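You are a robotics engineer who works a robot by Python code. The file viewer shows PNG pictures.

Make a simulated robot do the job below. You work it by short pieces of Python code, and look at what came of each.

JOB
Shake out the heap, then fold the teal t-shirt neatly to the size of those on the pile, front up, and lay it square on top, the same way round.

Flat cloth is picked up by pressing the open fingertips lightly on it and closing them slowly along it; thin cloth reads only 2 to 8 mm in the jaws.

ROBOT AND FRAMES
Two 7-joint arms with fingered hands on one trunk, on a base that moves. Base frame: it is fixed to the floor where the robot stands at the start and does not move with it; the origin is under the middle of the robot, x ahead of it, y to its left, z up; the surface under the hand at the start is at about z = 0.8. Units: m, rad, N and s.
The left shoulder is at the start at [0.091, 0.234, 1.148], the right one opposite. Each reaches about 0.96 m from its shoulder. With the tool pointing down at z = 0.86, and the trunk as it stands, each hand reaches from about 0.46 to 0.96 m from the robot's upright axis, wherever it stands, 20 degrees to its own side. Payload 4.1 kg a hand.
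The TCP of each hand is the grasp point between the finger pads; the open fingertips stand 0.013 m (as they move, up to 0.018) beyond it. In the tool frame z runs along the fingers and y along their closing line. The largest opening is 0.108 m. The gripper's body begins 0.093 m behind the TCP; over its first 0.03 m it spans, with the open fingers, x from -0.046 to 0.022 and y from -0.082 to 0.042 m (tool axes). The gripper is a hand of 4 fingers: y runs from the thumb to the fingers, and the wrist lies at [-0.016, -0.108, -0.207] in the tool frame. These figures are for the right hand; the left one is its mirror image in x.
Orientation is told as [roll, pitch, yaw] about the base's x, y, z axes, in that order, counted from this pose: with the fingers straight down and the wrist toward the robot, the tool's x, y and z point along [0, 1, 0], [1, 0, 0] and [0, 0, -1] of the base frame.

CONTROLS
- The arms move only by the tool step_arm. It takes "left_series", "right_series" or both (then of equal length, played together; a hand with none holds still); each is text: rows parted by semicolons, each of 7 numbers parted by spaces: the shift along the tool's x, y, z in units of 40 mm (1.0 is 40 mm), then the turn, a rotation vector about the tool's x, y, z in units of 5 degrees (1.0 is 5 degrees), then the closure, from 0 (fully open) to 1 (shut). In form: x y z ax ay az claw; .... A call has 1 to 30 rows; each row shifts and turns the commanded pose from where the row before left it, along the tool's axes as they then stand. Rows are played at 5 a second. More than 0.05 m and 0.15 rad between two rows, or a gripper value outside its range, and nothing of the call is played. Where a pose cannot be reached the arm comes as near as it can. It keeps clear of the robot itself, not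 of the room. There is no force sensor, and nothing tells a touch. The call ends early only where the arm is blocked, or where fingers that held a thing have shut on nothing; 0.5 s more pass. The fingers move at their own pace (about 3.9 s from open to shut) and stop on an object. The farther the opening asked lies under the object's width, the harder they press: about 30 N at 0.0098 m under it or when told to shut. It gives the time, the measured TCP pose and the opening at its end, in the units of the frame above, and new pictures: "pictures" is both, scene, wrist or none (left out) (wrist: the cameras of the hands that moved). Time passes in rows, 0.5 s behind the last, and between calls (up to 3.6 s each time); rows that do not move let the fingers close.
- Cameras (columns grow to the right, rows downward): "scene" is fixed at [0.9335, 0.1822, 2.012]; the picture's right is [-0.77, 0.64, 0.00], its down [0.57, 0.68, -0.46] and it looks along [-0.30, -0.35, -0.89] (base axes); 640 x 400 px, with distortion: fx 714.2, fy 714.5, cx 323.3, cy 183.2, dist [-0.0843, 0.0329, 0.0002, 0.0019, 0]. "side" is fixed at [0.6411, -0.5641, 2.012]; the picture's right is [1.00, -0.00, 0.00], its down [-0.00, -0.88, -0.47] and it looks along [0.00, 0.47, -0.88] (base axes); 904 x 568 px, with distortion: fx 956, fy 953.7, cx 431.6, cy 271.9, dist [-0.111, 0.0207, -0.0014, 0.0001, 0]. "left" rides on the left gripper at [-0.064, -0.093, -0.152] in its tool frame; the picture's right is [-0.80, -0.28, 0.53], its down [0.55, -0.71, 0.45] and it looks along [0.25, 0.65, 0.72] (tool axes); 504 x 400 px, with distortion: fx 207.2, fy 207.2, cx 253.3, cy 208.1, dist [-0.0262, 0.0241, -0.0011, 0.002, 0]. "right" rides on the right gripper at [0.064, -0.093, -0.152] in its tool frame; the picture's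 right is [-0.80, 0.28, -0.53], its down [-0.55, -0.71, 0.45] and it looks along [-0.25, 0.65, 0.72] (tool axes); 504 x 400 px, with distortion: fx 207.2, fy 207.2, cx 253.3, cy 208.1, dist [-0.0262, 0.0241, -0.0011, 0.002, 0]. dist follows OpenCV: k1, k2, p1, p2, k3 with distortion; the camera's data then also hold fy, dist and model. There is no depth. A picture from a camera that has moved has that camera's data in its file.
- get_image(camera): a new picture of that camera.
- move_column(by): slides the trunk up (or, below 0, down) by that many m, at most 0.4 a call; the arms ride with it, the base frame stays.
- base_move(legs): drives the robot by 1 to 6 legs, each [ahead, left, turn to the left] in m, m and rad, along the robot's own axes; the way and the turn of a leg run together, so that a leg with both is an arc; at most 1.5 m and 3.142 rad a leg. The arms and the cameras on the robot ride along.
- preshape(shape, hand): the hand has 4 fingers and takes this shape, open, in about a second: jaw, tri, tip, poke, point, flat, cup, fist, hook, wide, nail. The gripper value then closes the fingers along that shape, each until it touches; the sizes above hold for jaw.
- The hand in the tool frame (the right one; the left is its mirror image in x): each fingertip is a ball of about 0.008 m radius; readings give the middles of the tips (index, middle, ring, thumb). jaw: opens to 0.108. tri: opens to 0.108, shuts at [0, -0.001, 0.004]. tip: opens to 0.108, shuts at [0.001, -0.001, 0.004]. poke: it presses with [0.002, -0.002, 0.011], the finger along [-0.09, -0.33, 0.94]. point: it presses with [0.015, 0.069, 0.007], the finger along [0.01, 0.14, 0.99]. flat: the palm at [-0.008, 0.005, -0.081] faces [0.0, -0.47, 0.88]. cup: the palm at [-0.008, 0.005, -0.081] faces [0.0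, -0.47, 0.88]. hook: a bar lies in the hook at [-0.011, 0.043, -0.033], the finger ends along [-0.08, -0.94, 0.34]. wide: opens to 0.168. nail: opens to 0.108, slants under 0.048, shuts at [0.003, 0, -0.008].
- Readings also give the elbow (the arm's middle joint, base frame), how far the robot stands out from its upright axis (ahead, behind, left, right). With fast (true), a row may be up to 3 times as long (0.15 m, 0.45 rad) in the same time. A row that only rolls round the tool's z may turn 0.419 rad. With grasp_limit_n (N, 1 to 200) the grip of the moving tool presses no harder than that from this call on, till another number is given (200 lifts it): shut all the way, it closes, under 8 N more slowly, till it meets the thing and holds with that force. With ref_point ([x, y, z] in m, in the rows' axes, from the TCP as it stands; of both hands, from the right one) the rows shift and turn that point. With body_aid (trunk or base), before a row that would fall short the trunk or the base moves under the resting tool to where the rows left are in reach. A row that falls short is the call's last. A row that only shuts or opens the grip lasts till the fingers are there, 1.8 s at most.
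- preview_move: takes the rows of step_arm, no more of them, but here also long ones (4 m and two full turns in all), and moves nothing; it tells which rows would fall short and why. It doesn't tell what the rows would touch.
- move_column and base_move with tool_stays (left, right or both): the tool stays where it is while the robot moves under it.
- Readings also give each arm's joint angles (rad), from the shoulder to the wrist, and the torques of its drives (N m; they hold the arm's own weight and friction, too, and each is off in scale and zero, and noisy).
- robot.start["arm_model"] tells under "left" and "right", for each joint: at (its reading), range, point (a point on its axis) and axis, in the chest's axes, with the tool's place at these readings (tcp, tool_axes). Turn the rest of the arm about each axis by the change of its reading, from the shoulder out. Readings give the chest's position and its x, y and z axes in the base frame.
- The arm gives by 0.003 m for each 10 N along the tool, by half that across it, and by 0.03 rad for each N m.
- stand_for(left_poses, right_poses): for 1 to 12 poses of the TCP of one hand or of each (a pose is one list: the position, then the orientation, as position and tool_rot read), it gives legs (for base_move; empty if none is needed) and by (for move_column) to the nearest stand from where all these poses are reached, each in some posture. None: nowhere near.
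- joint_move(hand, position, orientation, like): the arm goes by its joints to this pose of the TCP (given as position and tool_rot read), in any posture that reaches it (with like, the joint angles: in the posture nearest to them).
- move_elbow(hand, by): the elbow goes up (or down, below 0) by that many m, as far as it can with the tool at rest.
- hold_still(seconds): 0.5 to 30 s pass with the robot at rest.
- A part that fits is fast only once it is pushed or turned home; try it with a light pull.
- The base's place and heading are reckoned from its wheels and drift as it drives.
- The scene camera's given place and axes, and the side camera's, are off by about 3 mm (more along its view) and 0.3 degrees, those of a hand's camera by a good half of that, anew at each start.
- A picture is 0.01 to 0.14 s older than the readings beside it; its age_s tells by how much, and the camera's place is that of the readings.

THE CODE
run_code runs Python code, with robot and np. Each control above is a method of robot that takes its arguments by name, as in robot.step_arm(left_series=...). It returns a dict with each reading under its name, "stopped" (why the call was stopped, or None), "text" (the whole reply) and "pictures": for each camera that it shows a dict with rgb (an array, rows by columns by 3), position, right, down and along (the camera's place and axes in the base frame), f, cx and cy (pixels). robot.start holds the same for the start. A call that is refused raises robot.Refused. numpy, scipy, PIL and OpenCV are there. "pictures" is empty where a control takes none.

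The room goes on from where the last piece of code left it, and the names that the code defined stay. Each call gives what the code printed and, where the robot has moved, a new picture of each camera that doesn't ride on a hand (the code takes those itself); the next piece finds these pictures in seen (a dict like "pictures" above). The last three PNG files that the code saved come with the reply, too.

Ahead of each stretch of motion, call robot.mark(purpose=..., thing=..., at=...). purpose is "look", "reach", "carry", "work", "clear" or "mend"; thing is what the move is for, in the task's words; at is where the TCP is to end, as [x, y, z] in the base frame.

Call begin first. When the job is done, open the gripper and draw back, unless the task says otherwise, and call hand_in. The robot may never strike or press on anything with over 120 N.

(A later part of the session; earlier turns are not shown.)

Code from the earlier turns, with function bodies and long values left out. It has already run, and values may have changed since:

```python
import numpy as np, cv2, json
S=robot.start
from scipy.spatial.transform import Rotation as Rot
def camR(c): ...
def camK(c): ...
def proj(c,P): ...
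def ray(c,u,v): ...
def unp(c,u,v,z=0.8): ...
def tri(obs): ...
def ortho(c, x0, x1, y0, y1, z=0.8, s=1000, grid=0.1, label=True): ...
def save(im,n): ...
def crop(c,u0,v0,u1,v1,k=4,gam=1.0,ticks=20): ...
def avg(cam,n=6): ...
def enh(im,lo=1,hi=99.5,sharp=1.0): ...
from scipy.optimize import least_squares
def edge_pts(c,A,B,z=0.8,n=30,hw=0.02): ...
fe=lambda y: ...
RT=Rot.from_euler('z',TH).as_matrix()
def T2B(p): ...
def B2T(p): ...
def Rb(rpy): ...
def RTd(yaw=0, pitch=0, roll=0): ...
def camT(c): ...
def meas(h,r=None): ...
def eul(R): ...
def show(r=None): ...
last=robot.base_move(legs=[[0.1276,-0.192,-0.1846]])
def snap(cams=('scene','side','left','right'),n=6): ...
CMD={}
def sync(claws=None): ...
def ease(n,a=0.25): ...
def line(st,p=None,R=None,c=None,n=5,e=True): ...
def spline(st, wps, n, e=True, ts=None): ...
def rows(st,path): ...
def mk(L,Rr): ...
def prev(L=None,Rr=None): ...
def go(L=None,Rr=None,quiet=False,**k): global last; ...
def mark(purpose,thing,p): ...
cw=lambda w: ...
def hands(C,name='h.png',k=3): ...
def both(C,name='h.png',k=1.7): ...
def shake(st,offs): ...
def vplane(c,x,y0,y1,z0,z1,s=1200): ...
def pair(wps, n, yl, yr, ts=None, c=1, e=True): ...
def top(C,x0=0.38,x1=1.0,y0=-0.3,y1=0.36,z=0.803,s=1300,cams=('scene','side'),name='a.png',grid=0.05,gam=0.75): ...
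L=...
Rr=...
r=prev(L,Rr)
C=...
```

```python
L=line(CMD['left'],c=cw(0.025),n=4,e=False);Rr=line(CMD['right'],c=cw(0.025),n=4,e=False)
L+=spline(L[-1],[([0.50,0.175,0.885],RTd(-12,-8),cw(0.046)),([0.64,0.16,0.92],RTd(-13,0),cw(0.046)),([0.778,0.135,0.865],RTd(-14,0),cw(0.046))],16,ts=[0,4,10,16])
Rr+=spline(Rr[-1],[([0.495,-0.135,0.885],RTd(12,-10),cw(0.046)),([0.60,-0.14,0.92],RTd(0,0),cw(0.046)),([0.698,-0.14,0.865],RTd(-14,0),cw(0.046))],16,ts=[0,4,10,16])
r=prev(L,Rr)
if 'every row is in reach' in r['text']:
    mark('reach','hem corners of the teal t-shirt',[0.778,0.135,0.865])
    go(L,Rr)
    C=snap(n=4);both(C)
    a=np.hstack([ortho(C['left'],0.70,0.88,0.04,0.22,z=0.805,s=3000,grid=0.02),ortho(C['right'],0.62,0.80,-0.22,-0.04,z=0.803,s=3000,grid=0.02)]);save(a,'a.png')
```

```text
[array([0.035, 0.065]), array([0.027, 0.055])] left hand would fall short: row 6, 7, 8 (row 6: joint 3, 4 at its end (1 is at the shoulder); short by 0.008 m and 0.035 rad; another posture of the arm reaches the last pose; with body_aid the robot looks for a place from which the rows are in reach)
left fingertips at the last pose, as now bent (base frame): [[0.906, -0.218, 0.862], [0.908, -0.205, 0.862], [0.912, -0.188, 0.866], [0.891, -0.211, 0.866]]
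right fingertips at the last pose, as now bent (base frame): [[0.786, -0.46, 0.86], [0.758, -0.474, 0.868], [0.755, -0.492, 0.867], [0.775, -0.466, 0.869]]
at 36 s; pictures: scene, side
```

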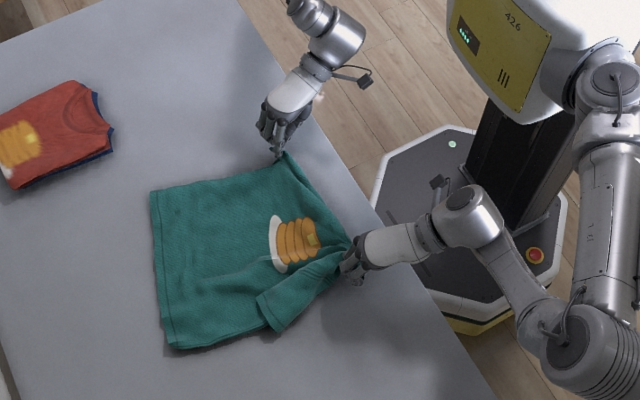

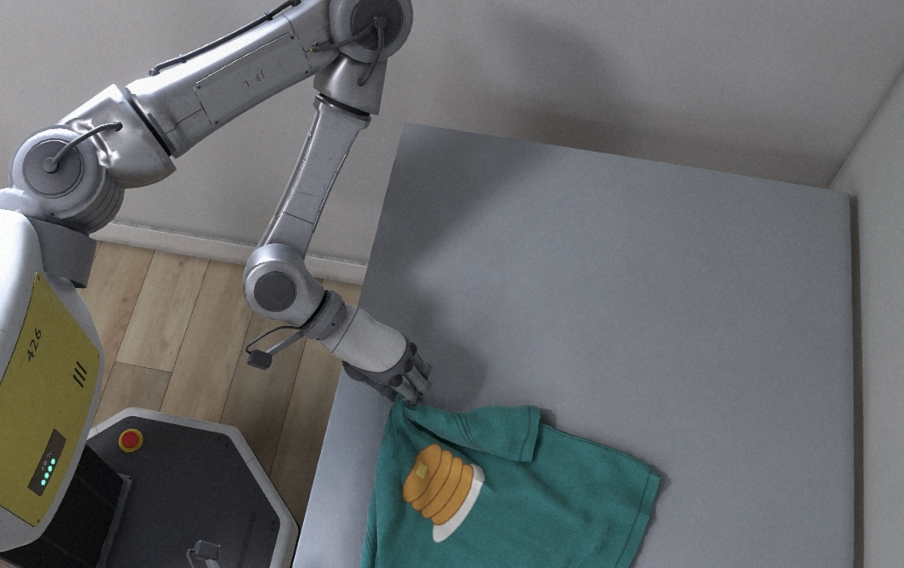

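```python
AM=S['arm_model']
def fk(h,q,r=None):
    r=r or last
    m=AM[h];R=np.eye(3);t=np.zeros(3);pts=[]
    for i in range(7):
        p=np.array(m['point'][i]);a=np.array(m['axis'][i]);a=a/np.linalg.norm(a)
        pts.append(R@p+t)
        Ri=Rot.from_rotvec(a*(q[i]-m['at'][i])).as_matrix()
        t=t+R@(p-Ri@p);R=R@Ri
    tcp=R@np.array(m['tcp'])+t;Rt=R@np.array(m['tool_axes']).T
    Rc=np.array(r['chest axes']).T;pc=np.array(r['chest position'])
    f=lambda x:B2T(Rc@x+pc)
    return f(tcp),RT.T@Rc@Rt,np.array([f(p) for p in pts])
for h in('left','right'):
    p,R,pts=fk(h,last[h+'_joint angles']);print(h,p.round(3),eul(R),pts.round(2).tolist())
def ik(h,p,R,q0,w=0.01,fix=None):
    lo,hi=np.array(AM[h]['range']).T
    def f(q):
        a,b,pts=fk(h,q)
        e=[a-p,0.3*Rot.from_matrix(b@R.T).as_rotvec(),w*(q-q0)]
        if fix is not None: e.append([0.3*(pts[3][2]-fix)])
        return np.concatenate(e)
    s=least_squares(f,np.clip(q0,lo+1e-3,hi-1e-3),bounds=(lo,hi))
    a,b,pts=fk(h,s.x);return s.x,np.linalg.norm(a-p),pts
q=np.array(last['left_joint angles']);p,R,_=fk('left',q)
for ez in np.arange(1.25,0.85,-0.04):
    q,e,pts=ik('left',p,R,q,0.001,ez);print(round(ez,2),q.round(2),round(e,4),pts[3].round(2))
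def quietprev(L=None,Rr=None):
    kw,m=mk(L,Rr); r=robot.preview_move(**kw); return r['text'].split('\n')[0][:230]
for w1 in [([0.52,0.165,0.875],RTd(-12,-8)),([0.50,0.15,0.875],RTd(-5,-5)),([0.50,0.18,0.875],RTd(-28,-10)),([0.50,0.18,0.875],RTd(5,-10)),([0.50,0.165,0.875],RTd(-15,5))]:
    L=line(CMD['left'],c=cw(0.025),n=4,e=False)
    L+=spline(L[-1],[(*w1,cw(0.046)),([0.64,0.16,0.905],RTd(-13,0),cw(0.046)),([0.778,0.135,0.865],RTd(-14,0),cw(0.046))],16,ts=[0,4,10,16])
    print(w1[0],eul(w1[1]),quietprev(L))
```

```text
left [0.475 0.166 0.838] [-14.9 -20.6  -0.1] [[0.07, 0.16, 1.13], [0.1, 0.23, 1.15], [0.17, 0.31, 1.16], [0.36, 0.51, 1.17], [0.36, 0.44, 1.09], [0.31, 0.23, 0.99], [0.36, 0.21, 0.96]]
right [ 0.476 -0.12   0.839] [ 15.3 -19.8   0. ] [[0.07, -0.17, 1.13], [0.08, -0.24, 1.13], [0.12, -0.32, 1.06], [0.25, -0.49, 0.9], [0.3, -0.41, 0.93], [0.31, -0.18, 1.0], [0.36, -0.17, 0.97]]
1.25 [ 1.64  1.05 -2.57  2.51 -0.42 -1.32  2.39] 0.003 [0.39 0.47 1.22]
1.21 [ 1.6   1.05 -2.55  2.51 -0.43 -1.33  2.37] 0.0 [0.39 0.47 1.21]
1.17 [ 1.43  1.15 -2.33  2.51 -0.41 -1.3   2.19] 0.0011 [0.36 0.51 1.17]
1.13 [ 1.24  1.2  -2.12  2.51 -0.39 -1.27  2.04] 0.0039 [0.34 0.53 1.13]
1.09 [ 1.05  1.22 -1.89  2.51 -0.35 -1.24  1.9 ] 0.0066 [0.31 0.55 1.1 ]
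1.05 [ 0.84  1.22 -1.65  2.51 -0.32 -1.23  1.75] 0.0088 [0.28 0.56 1.06]
1.01 [ 0.65  1.18 -1.43  2.51 -0.28 -1.22  1.59] 0.0105 [0.26 0.56 1.01]
0.97 [ 0.49  1.11 -1.24  2.51 -0.24 -1.22  1.44] 0.0117 [0.23 0.55 0.97]
0.93 [ 0.36  1.03 -1.07  2.51 -0.2  -1.23  1.28] 0.0127 [0.2  0.54 0.93]
0.89 [ 0.25  0.92 -0.93  2.51 -0.16 -1.25  1.12] 0.0135 [0.18 0.52 0.89]
[0.52, 0.165, 0.875] [-12.  -8.  -0.] every row is in reach
[0.5, 0.15, 0.875] [-5. -5.  0.] left hand would fall short: row 6, 7, 8 (row 6: joint 3, 4 at its end (1 is at the shoulder); short by 0.008 m and 0.052 rad; another posture of the arm reaches the last pose; with body_aid the robot looks for a place from which t
[0.5, 0.18, 0.875] [-28. -10.   0.] every row is in reach
[0.5, 0.18, 0.875] [  5. -10.  -0.] left hand would fall short: row 6, 7, 8, 9 (row 6: joint 3, 4 at its end (1 is at the shoulder); short by 0.009 m and 0.07 rad; another posture of the arm reaches the last pose; with body_aid the robot looks for a place from which
[0.5, 0.165, 0.875] [-15.   5.   0.] left hand would fall short: row 6 (row 6: joint 3, 4 at its end (1 is at the shoulder); short by 0.006 m and 0.052 rad; another posture of the arm reaches the last pose; with body_aid the robot looks for a place from which the row
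at 36 s; pictures: scene, side
```

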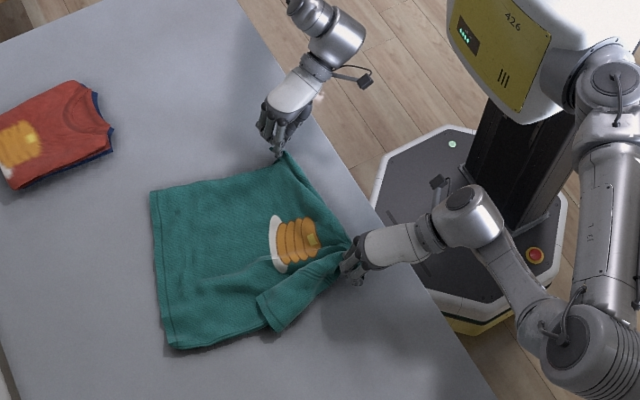

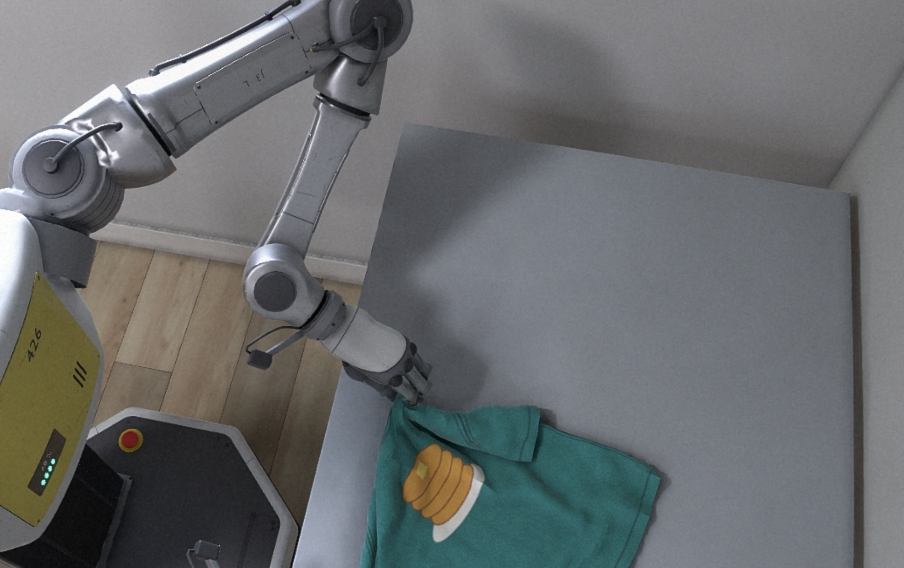

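```python
OK='every row is in reach'
L=line(CMD['left'],c=cw(0.027),n=5,e=False);Rr=line(CMD['right'],c=cw(0.027),n=5,e=False)
L+=spline(L[-1],[([0.505,0.18,0.88],RTd(-26,-10),cw(0.046)),([0.64,0.16,0.91],RTd(-18,0),cw(0.046)),([0.778,0.135,0.865],RTd(-14,0),cw(0.046))],16,ts=[0,4,10,16])
Rr+=spline(Rr[-1],[([0.495,-0.135,0.885],RTd(15,-10),cw(0.046)),([0.60,-0.14,0.91],RTd(0,0),cw(0.046)),([0.698,-0.14,0.865],RTd(-14,0),cw(0.046))],16,ts=[0,4,10,16])
t=quietprev(L,Rr);print(t)
if OK in t:
    mark('reach','hem corners of the teal t-shirt',[0.778,0.135,0.865])
    go(L,Rr)
    C=snap(n=4);both(C)
    a=np.hstack([ortho(C['left'],0.70,0.88,0.04,0.22,z=0.805,s=3000,grid=0.02),ortho(C['right'],0.62,0.80,-0.22,-0.04,z=0.803,s=3000,grid=0.02)]);save(a,'a.png')
```

```text
every row is in reach
t 43.4 stopped None
left [0.7773 0.1356 0.8663] ypr [-14.2  -0.1  -0.3] w 0.0454 elb [0.44 0.36 1.25] q [ 1.77  0.8  -2.16  1.62  0.98 -0.47  1.47] tau [24.87, 9.77, 6.46, -4.34, -1.02, 0.08, 0.16]
right [ 0.6968 -0.1378  0.8664] ypr [-13.8  -0.3  -0.3] w 0.0419 elb [ 0.41 -0.41  1.02] q [ 1.03  0.69 -0.75  1.65 -2.52  1.62 -2.05] tau [33.31, 6.1, 6.82, 3.74, -0.14, -0.36, -0.01]
base [ 0.0056 -0.0046] 0.21 chest z 1.1314
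 err left [-0.7  0.6  1.3] [-0.3 -0.  -0.2]; err right [-1.2  2.2  1.4] [-0.3 -0.2  0.2];
["left joints allow a turn about the tool's z of: [0.349, -2.094]", "right joints allow a turn about the tool's z of: [2.443, -0.873]"]
at 43 s; pictures: scene, side, h.png, a.png
```

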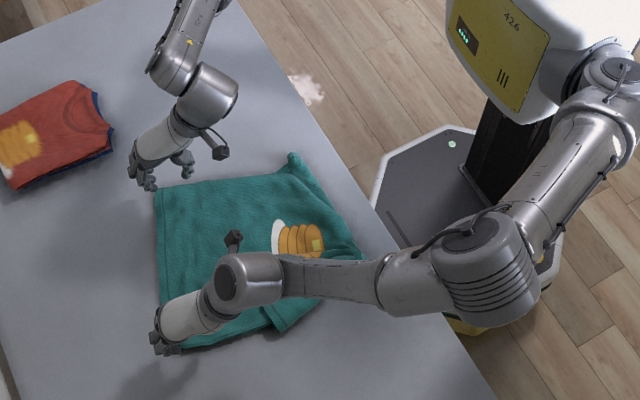

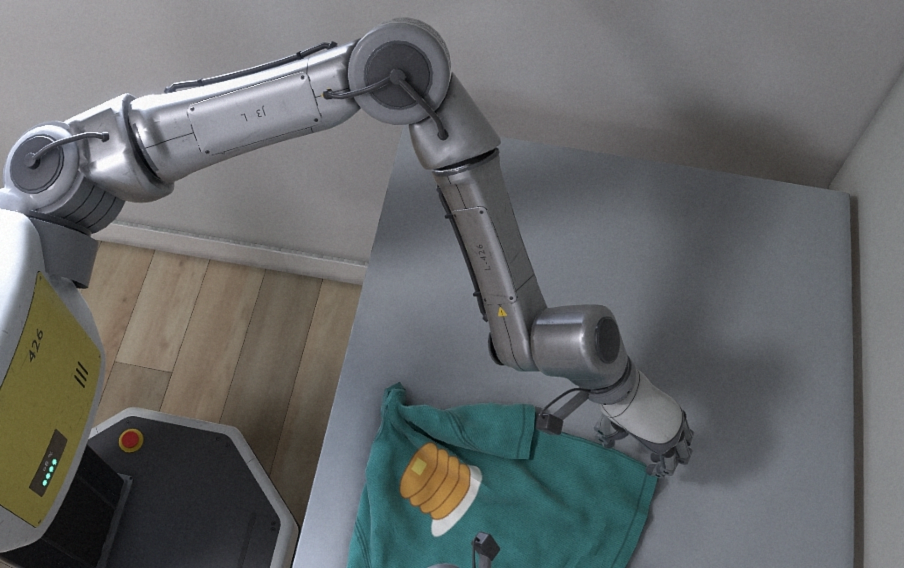

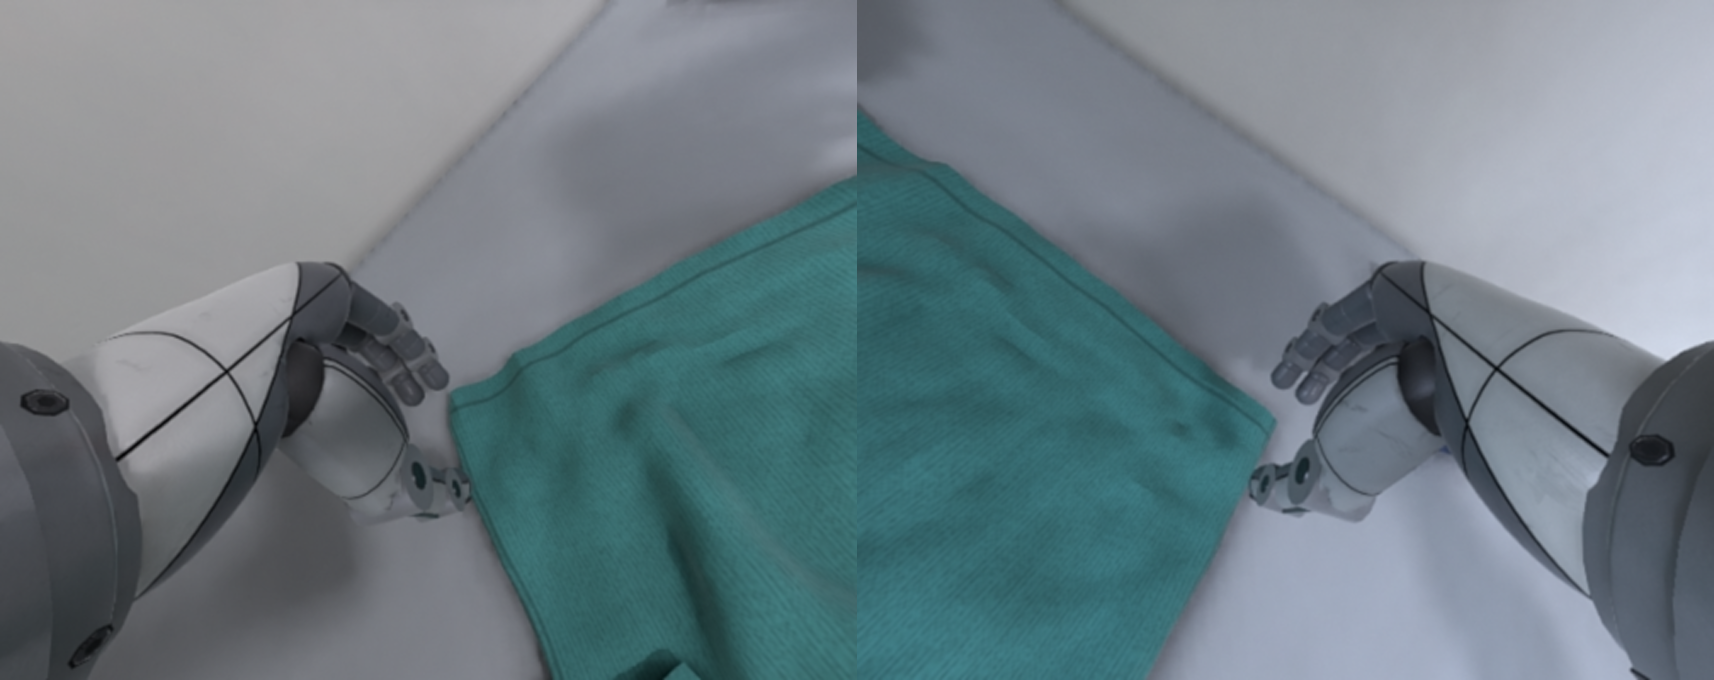

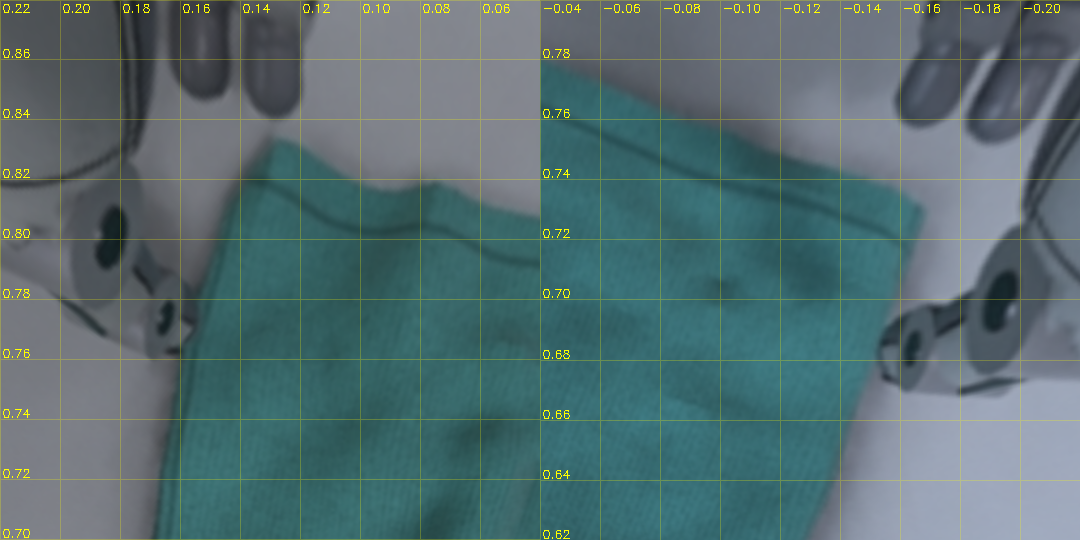

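```python
def pinch(st,p,R=None,n=5,nc=10):
    P=line(st,p,R,n=n);P+=line(P[-1],c=1,n=nc,e=False);return P
L=pinch(CMD['left'],[0.783,0.130,0.812]);Rr=pinch(CMD['right'],[0.702,-0.141,0.812])
mark('reach','hem corners of the teal t-shirt',[0.783,0.130,0.812])
go(L,Rr)
C=snap(n=3);hands(C)
print(last['left_fingertips'],last['right_fingertips'])
```

```text
t 47.5 stopped None
left [0.7821 0.1308 0.8144] ypr [-14.2  -0.2  -0.3] w 0.0061 elb [0.45 0.36 1.2 ] q [ 1.64  0.75 -2.11  1.54  0.88 -0.47  1.51] tau [24.12, 8.09, 6.07, -4.54, -0.81, -0.03, 0.09]
right [ 0.7003 -0.1391  0.8144] ypr [-13.8  -0.3  -0.3] w 0.0054 elb [ 0.41 -0.41  0.99] q [ 0.96  0.66 -0.78  1.6  -2.59  1.53 -2.04] tau [30.96, 6.46, 6.48, 4.0, 0.11, -0.39, -0.06]
base [ 0.0056 -0.0046] 0.21 chest z 1.1313
 err left [-0.9  0.8  2.4] [-0.3 -0.1 -0.2]; err right [-1.7  1.9  2.4] [-0.3 -0.2  0.2];
["left joints allow a turn about the tool's z of: [0.524, -1.92]", "right joints allow a turn about the tool's z of: [2.269, -0.873]"]
[[-0.0162, 0.0068, 0.0022], [0.0098, 0.0099, 0.0027], [0.0287, 0.007, -0.0005], [-0.0029, -0.0003, -0.0014]] [[0.0147, 0.0107, 0.0043], [-0.0088, 0.0101, 0.0031], [-0.0286, 0.0067, -0.0005], [0.0029, 0.0003, -0.0008]]
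at 48 s; pictures: scene, side, h.png
```

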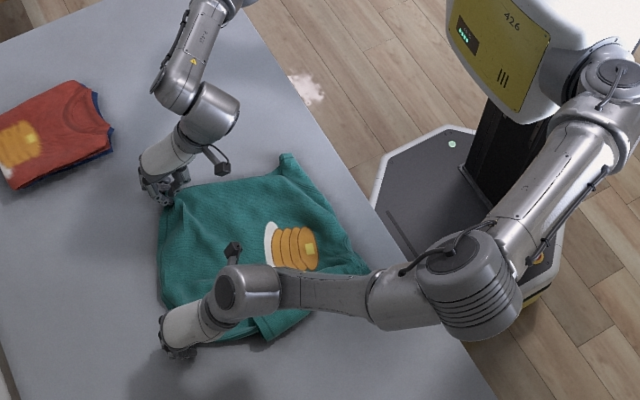

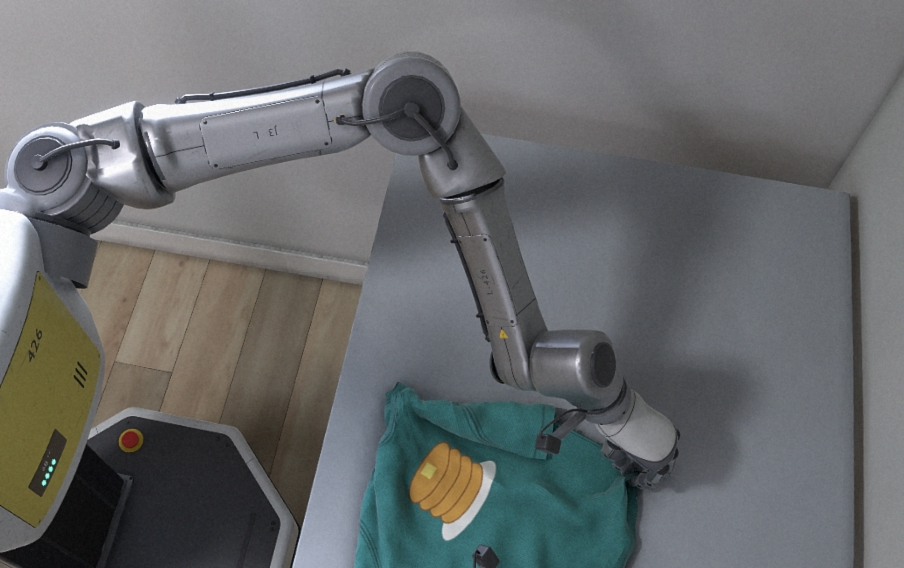

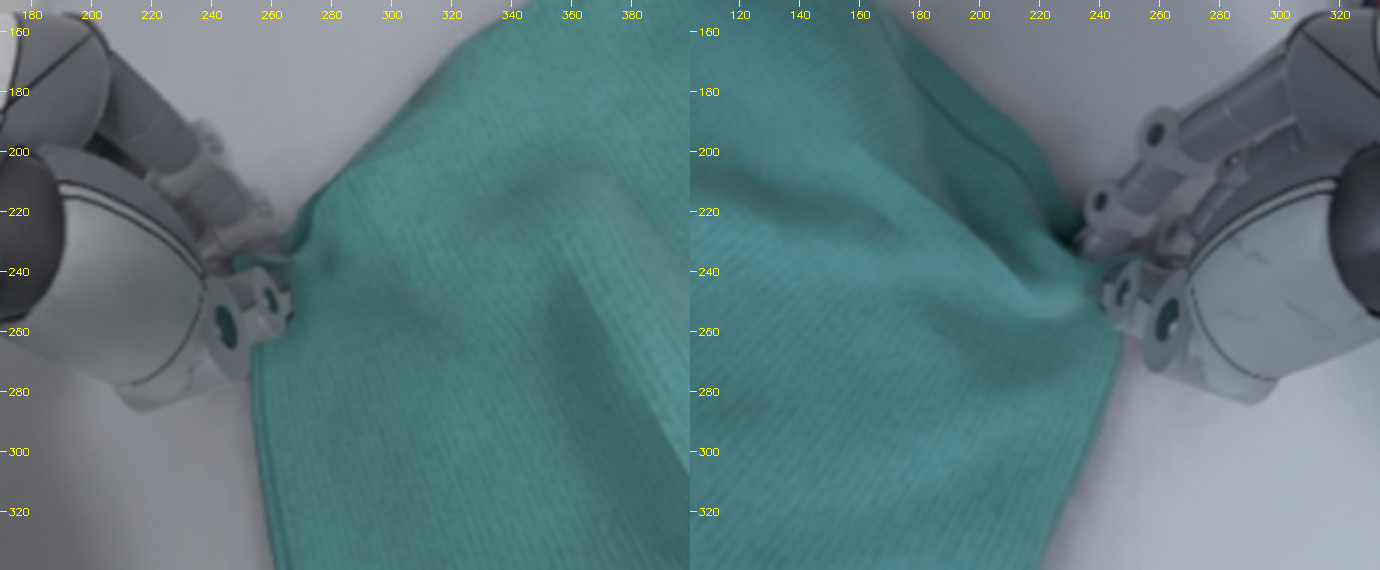

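```python
yc=0.06;hw=0.143
L=spline(CMD['left'],[([0.775,0.135,0.88],RTd(-14,0),1),([0.70,0.165,1.10],RTd(-12,-15),1),([0.64,yc+hw,1.35],RTd(-10,-35),1)],16,ts=[0,3,9,16])
Rr=spline(CMD['right'],[([0.70,-0.139,0.88],RTd(-11,0),1),([0.665,-0.117,1.10],RTd(0,-15),1),([0.64,yc-hw,1.35],RTd(10,-35),1)],16,ts=[0,3,9,16])
print([round(np.linalg.norm(a[0]-b[0]),3) for a,b in zip(L,Rr)])
offs=[(0.02,0,0.05),(0.04,0,0.08),(0.01,0,0.0),(-0.02,0,-0.03),(0.01,0,0.04),(0.04,0,0.08),(0.01,0,0.0),(-0.01,0,-0.02),(0,0,0),(0,0,0)]
Ls=L+shake(L[-1],offs);Rs=Rr+shake(Rr[-1],offs)
t=quietprev(Ls,Rs);print(t)
if OK in t:
    mark('work','shake out the teal t-shirt',[0.64,yc+hw,1.35])
    go(Ls,Rs,fast=True)
    print(last['left_fingertips'],last['right_fingertips'])
```

```text
[np.float64(0.283), np.float64(0.283), np.float64(0.284), np.float64(0.284), np.float64(0.284), np.float64(0.284), np.float64(0.284), np.float64(0.284), np.float64(0.284), np.float64(0.285), np.float64(0.285), np.float64(0.285), np.float64(0.286), np.float64(0.286), np.float64(0.286), np.float64(0.286)]
every row is in reach
t 54.9 stopped None
left [0.6381 0.2052 1.3508] ypr [ -9.9 -34.9  -0.1] w 0.0012 elb [0.2  0.51 1.4 ] q [ 2.52  1.46 -2.01  2.15  1.08 -0.82  1.36] tau [12.59, -3.14, 7.1, -6.61, -1.39, 0.23, 0.26]
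right [ 0.6372 -0.0798  1.3511] ypr [ 10.2 -35.2  -0.3] w 0.0011 elb [ 0.43 -0.4   1.26] q [ 1.64  0.83 -0.44  1.77 -2.29  1.68 -2.37] tau [28.53, 5.27, 6.04, -2.03, -0.71, -0.82, 0.12]
base [ 0.0056 -0.0046] 0.21 chest z 1.1314
 err left [-1.9  2.2  0.8] [-0.1  0.1  0. ]; err right [-2.8  3.2  1.1] [-0.2 -0.2  0.1];
["left joints allow a turn about the tool's z of: [0.524, -2.618]", "right joints allow a turn about the tool's z of: [5.76, -0.524]"]
[[-0.0108, 0.0115, 0.0049], [0.0105, 0.0104, 0.0052], [0.0266, 0.003, -0.0002], [-0.0026, 0.0015, 0.0004]] [[0.0084, 0.0138, 0.0048], [-0.0112, 0.0081, 0.0047], [-0.0276, 0.0026, -0.0006], [0.0027, 0.0031, -0.0016]]
at 55 s; pictures: scene, side
```

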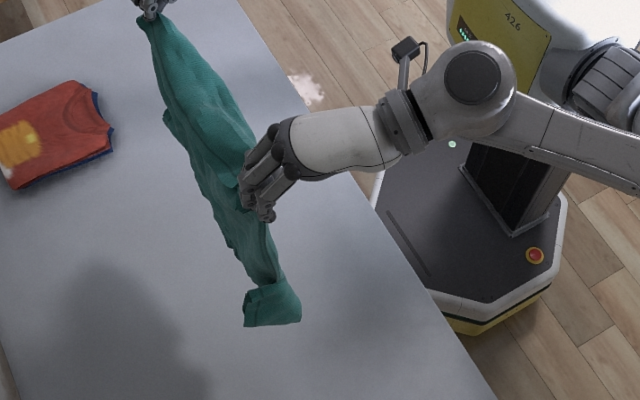

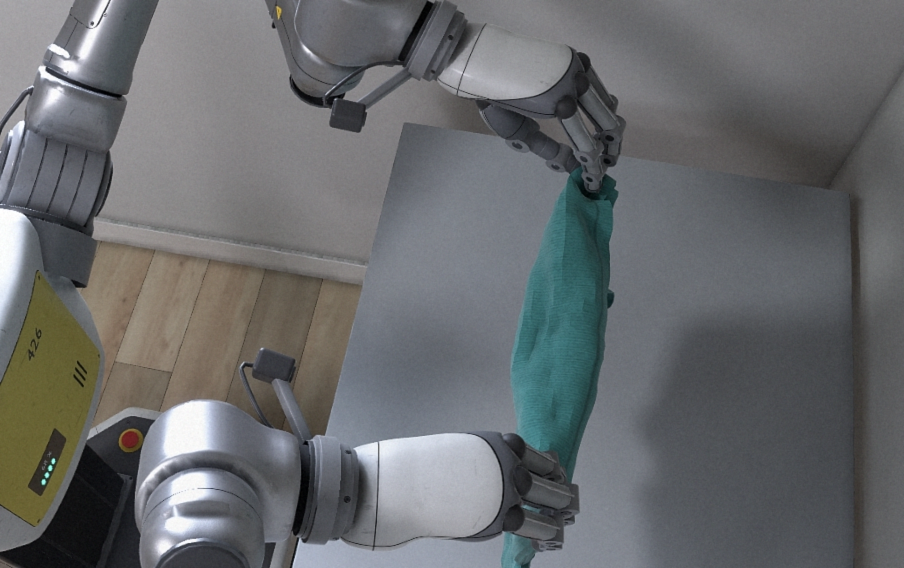

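```python
C=snap(n=1);both(C,k=1.8)
save(np.hstack([crop(C['side'],440,150,700,568,2,0.7),cv2.resize(crop(C['scene'],120,0,340,320,3,0.7),(575,836))]),'c.png')
```

```text
at 57 s; pictures: h.png, c.png
```

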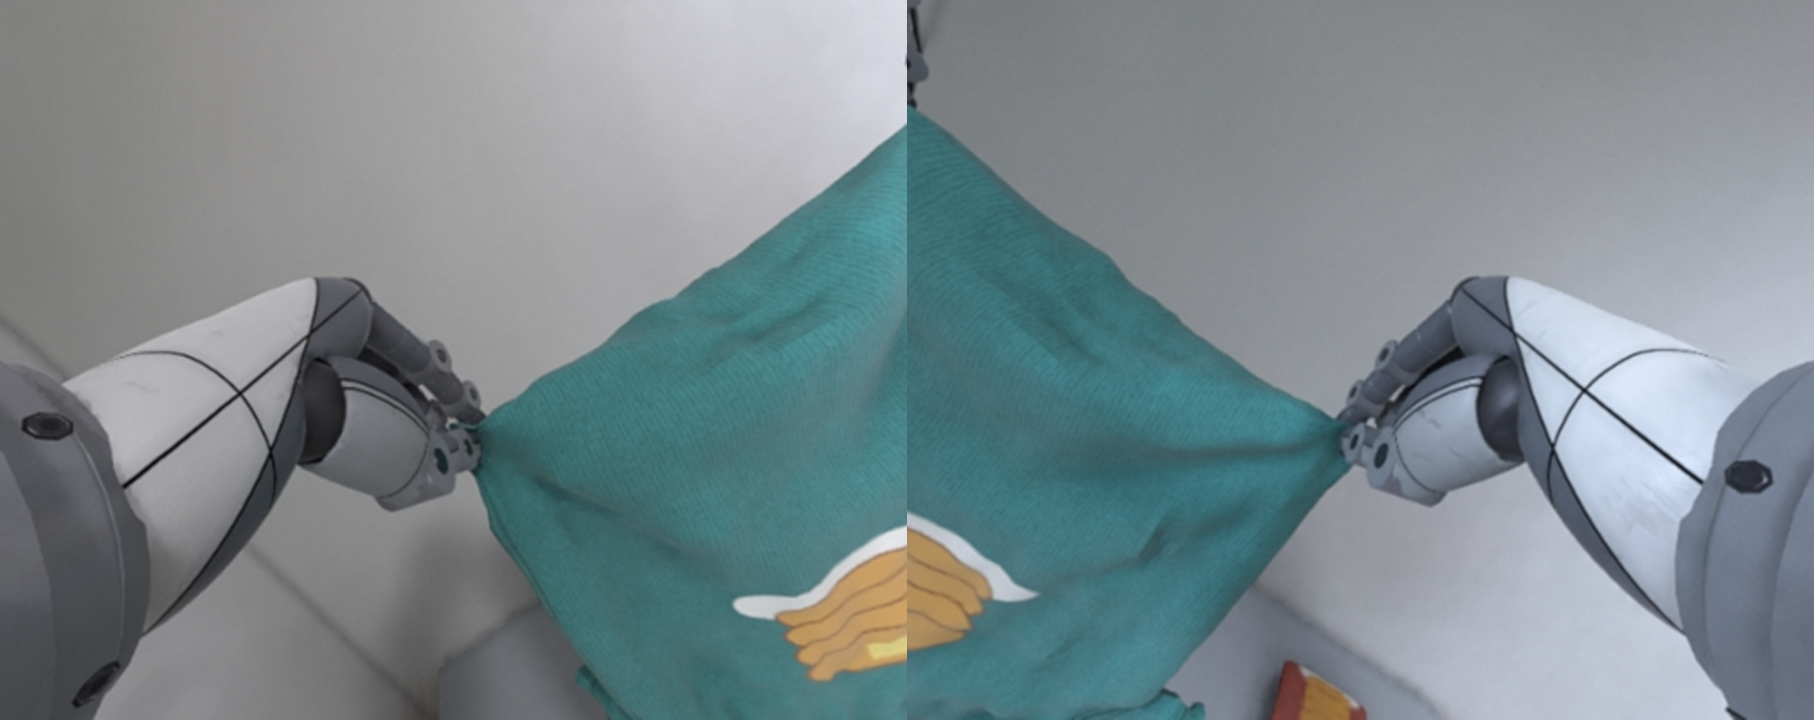

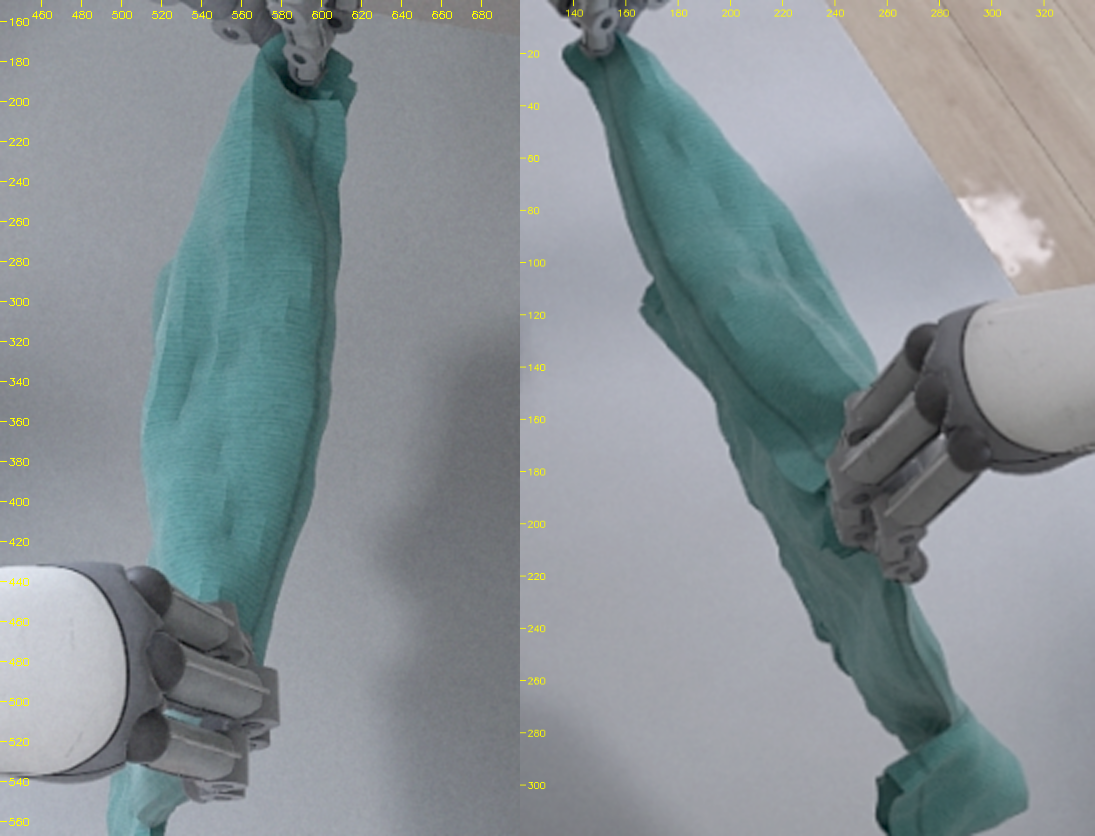

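```python
L,Rr=pair([(0.82,1.36,10,-42),(0.905,1.28,10,-45),(0.87,1.17,10,-40),(0.70,0.99,15,-32),(0.51,0.85,22,-22)],30,yc+hw,yc-hw)
t=quietprev(L,Rr);print(t)
if OK in t:
    mark('work','lay the teal t-shirt face down',[0.51,yc+hw,0.85])
    go(L,Rr)
    C=snap(n=3);both(C);top(C)
```

```text
every row is in reach
t 64.6 stopped None
left [0.5087 0.2047 0.8519] ypr [-21.9 -22.3  -0. ] w 0.0012 elb [0.26 0.58 1.15] q [ 1.1   1.42 -1.88  2.43 -0.43 -0.88  1.92] tau [13.66, 10.32, 5.02, 2.55, -0.96, -0.35, 0.01]
right [ 0.5081 -0.0823  0.8516] ypr [ 22.3 -22.   -0.2] w 0.001 elb [ 0.32 -0.5   0.97] q [ 0.72  0.89 -0.84  2.42 -2.82  1.33 -2.08] tau [21.68, 6.87, 5.96, 4.37, -0.22, -0.5, -0.01]
base [ 0.0056 -0.0046] 0.21 chest z 1.1319
 err left [-1.3  1.7  1.9] [-0.1 -0.3  0.1]; err right [-1.9  0.7  1.6] [-0.2 -0.1  0.2];
["left joints allow a turn about the tool's z of: [5.585, -0.349]", "right joints allow a turn about the tool's z of: [0.0, -0.873]"]
at 65 s; pictures: scene, side, h.png, a.png
```

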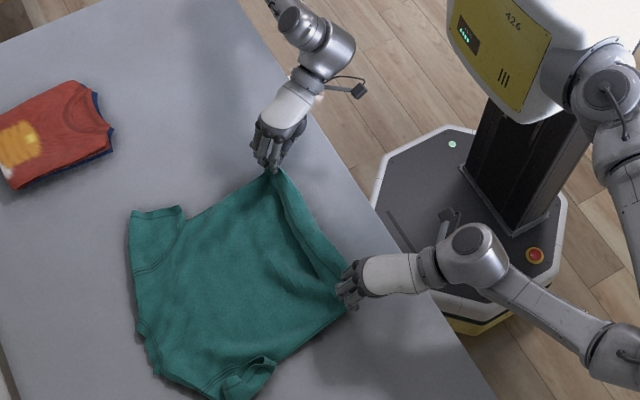

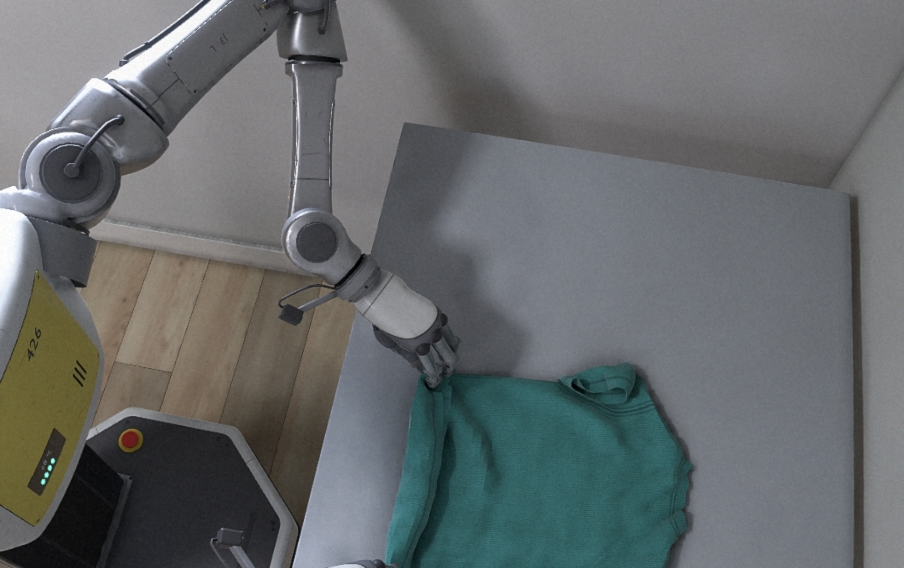

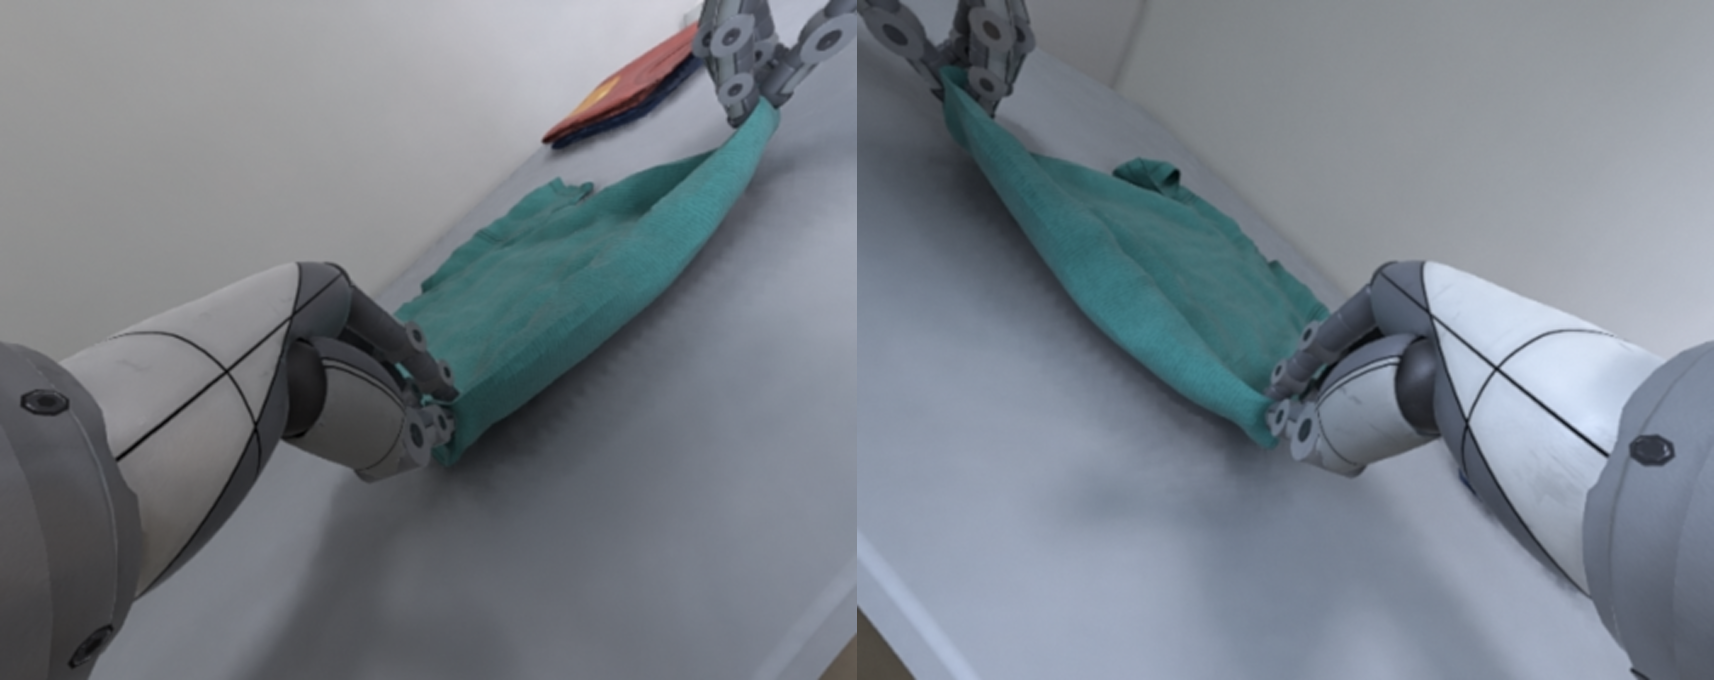

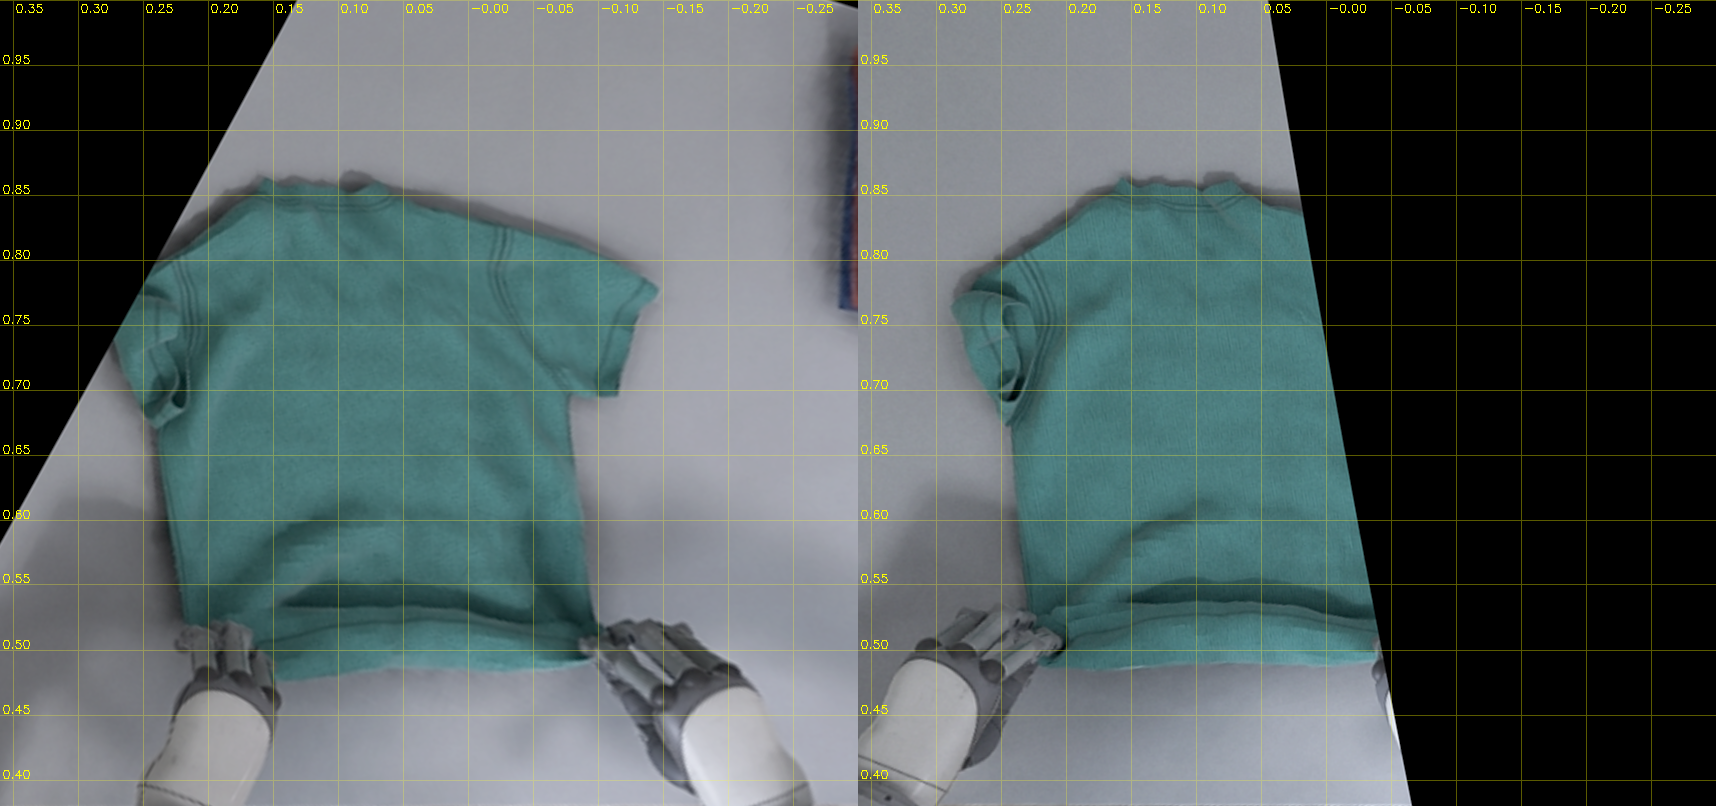

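```python
for pt in(-70,-62,-55):
    L,Rr=pair([(0.51,0.875,20,pt)],8,yc+hw+0.005,yc-hw-0.005)
    t=quietprev(L,Rr);print(pt,t)
    if OK in t: break
for h,P in(('left',L),('right',Rr)):
    q,e,pts=ik(h,P[-1][0],P[-1][1],np.array(last[h+'_joint angles']),0.002);print(h,q.round(2),round(e,4),pts[3:].round(2).tolist())
```

```text
-70 right hand would fall short: row 3, 5, 6, 8 (row 3: joint 5, 7 at its end (1 is at the shoulder); short by 0.002 m and 0.07 rad; another posture of the arm reaches the last pose; with body_aid the robot looks for a place from whic
-62 right hand would fall short: row 4, 6 (row 4: joint 5, 7 at its end (1 is at the shoulder); short by 0.004 m and 0.105 rad; another posture of the arm reaches the last pose; with body_aid the robot looks for a place from which the
-55 right hand would fall short: row 4, 6 (row 4: joint 5, 7 at its end (1 is at the shoulder); short by 0.003 m and 0.07 rad; another posture of the arm reaches the last pose; with body_aid the robot looks for a place from which the 
left [ 0.87  1.33 -1.85  2.22 -1.2  -1.21  2.34] 0.0 [[0.26, 0.58, 1.09], [0.29, 0.51, 1.0], [0.3, 0.3, 0.91], [0.35, 0.28, 0.91]]
right [-0.12  0.39 -0.22  2.35 -2.86  0.5  -3.  ] 0.009 [[0.05, -0.38, 0.78], [0.16, -0.35, 0.8], [0.3, -0.2, 0.91], [0.36, -0.18, 0.91]]
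at 65 s; pictures: scene, side
```

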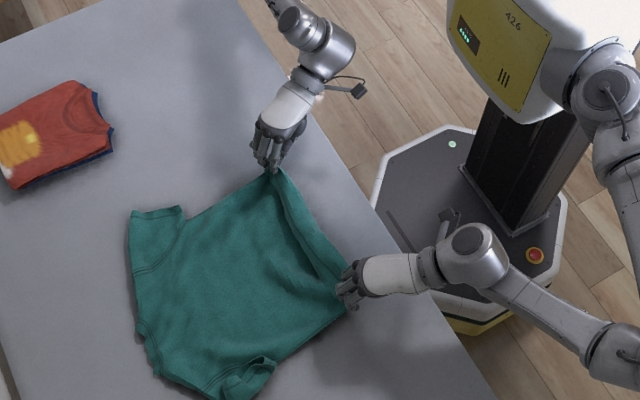

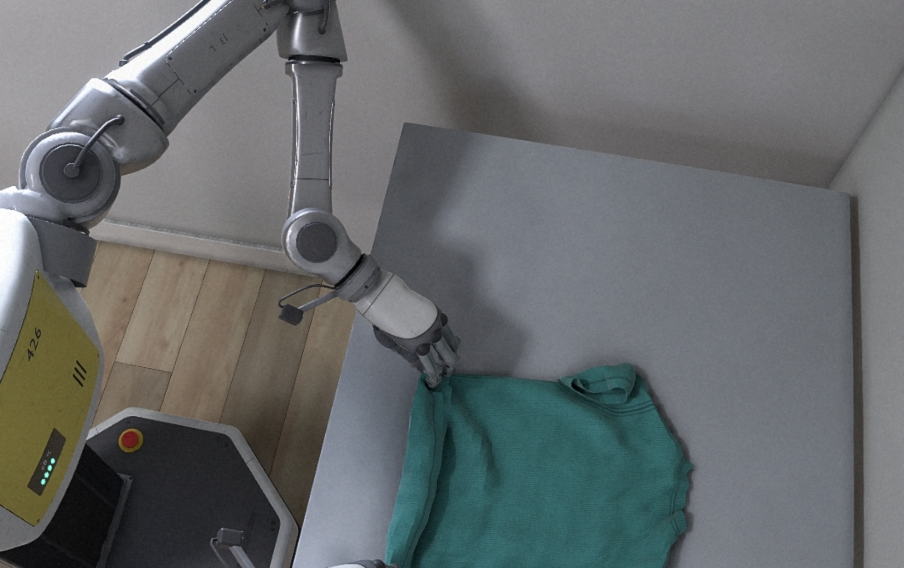

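```python
q0=np.array(last['right_joint angles']);p,R,_=fk('right',q0)
q=q0.copy()
for ez in np.arange(0.98,1.36,0.06):
    q,e,pts=ik('right',p,R,q,0.001,ez);out=[round(ez,2),q.round(2),round(e,4)]
    qq=q.copy()
    for pt in np.arange(-25,-66,-5):
        qq,e,pts=ik('right',np.array([0.51,-0.088,0.852+(-22-pt)*0.0005]),RTd(20,pt),qq,0.001,ez-(-22-pt)*0.001)
    print(*out,'->',qq.round(2),round(e,4))
for yw in(0,10,30,40):
  for pt in (-45,-60):
    L,Rr=pair([(0.51,0.875,yw,pt)],8,yc+hw+0.005,yc-hw-0.005);print(yw,pt,quietprev(L,Rr)[:130])
```

```text
0.98 [ 0.75  0.91 -0.87  2.42 -2.82  1.32 -2.06] 0.0 -> [-0.17  0.43 -0.25  2.25 -2.86  0.17 -3.  ] 0.0147
1.04 [ 0.95  0.97 -1.1   2.43 -2.84  1.31 -1.84] 0.0 -> [-0.17  0.44 -0.25  2.25 -2.86  0.16 -3.  ] 0.0156
1.1 [ 1.17  0.99 -1.34  2.44 -2.86  1.29 -1.64] 0.0008 -> [-0.17  0.45 -0.25  2.25 -2.86  0.16 -3.  ] 0.0166
1.16 [ 1.38  0.97 -1.56  2.44 -2.86  1.28 -1.46] 0.0032 -> [-0.17  0.46 -0.25  2.25 -2.86  0.15 -3.  ] 0.0177
1.22 [ 1.58  0.91 -1.77  2.43 -2.86  1.28 -1.26] 0.0057 -> [-0.18  0.47 -0.25  2.25 -2.86  0.15 -3.  ] 0.0189
1.28 [ 1.78  0.79 -1.98  2.43 -2.86  1.28 -1.03] 0.0083 -> [ 2.11 -0.35 -2.57  2.25 -2.5   2.01  0.27] 0.052
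1.34 [ 1.99  0.59 -2.19  2.42 -2.86  1.29 -0.73] 0.0109 -> [ 2.1  -0.3  -2.57  2.26 -2.56  2.01  0.23] 0.0515
0 -45 right hand would fall short: row 2, 3, 4, 5, 6, 7 (row 2: joint 5 at its end (1 is at the shoulder); short by 0.003 m and 0.07 rad
0 -60 right hand would fall short: row 2, 3, 4, 5, 6, 7 (row 2: joint 5 at its end (1 is at the shoulder); short by 0.003 m and 0.105 ra
10 -45 right hand would fall short: row 3, 4, 5, 6, 7 (row 3: joint 5 at its end (1 is at the shoulder); short by 0.004 m and 0.07 rad; a
10 -60 right hand would fall short: row 2, 3, 4, 5, 6, 7 (row 2: joint 5 at its end (1 is at the shoulder); short by 0.003 m and 0.087 ra
30 -45 every row is in reach
30 -60 every row is in reach
40 -45 every row is in reach
40 -60 every row is in reach
at 65 s; pictures: scene, side
```

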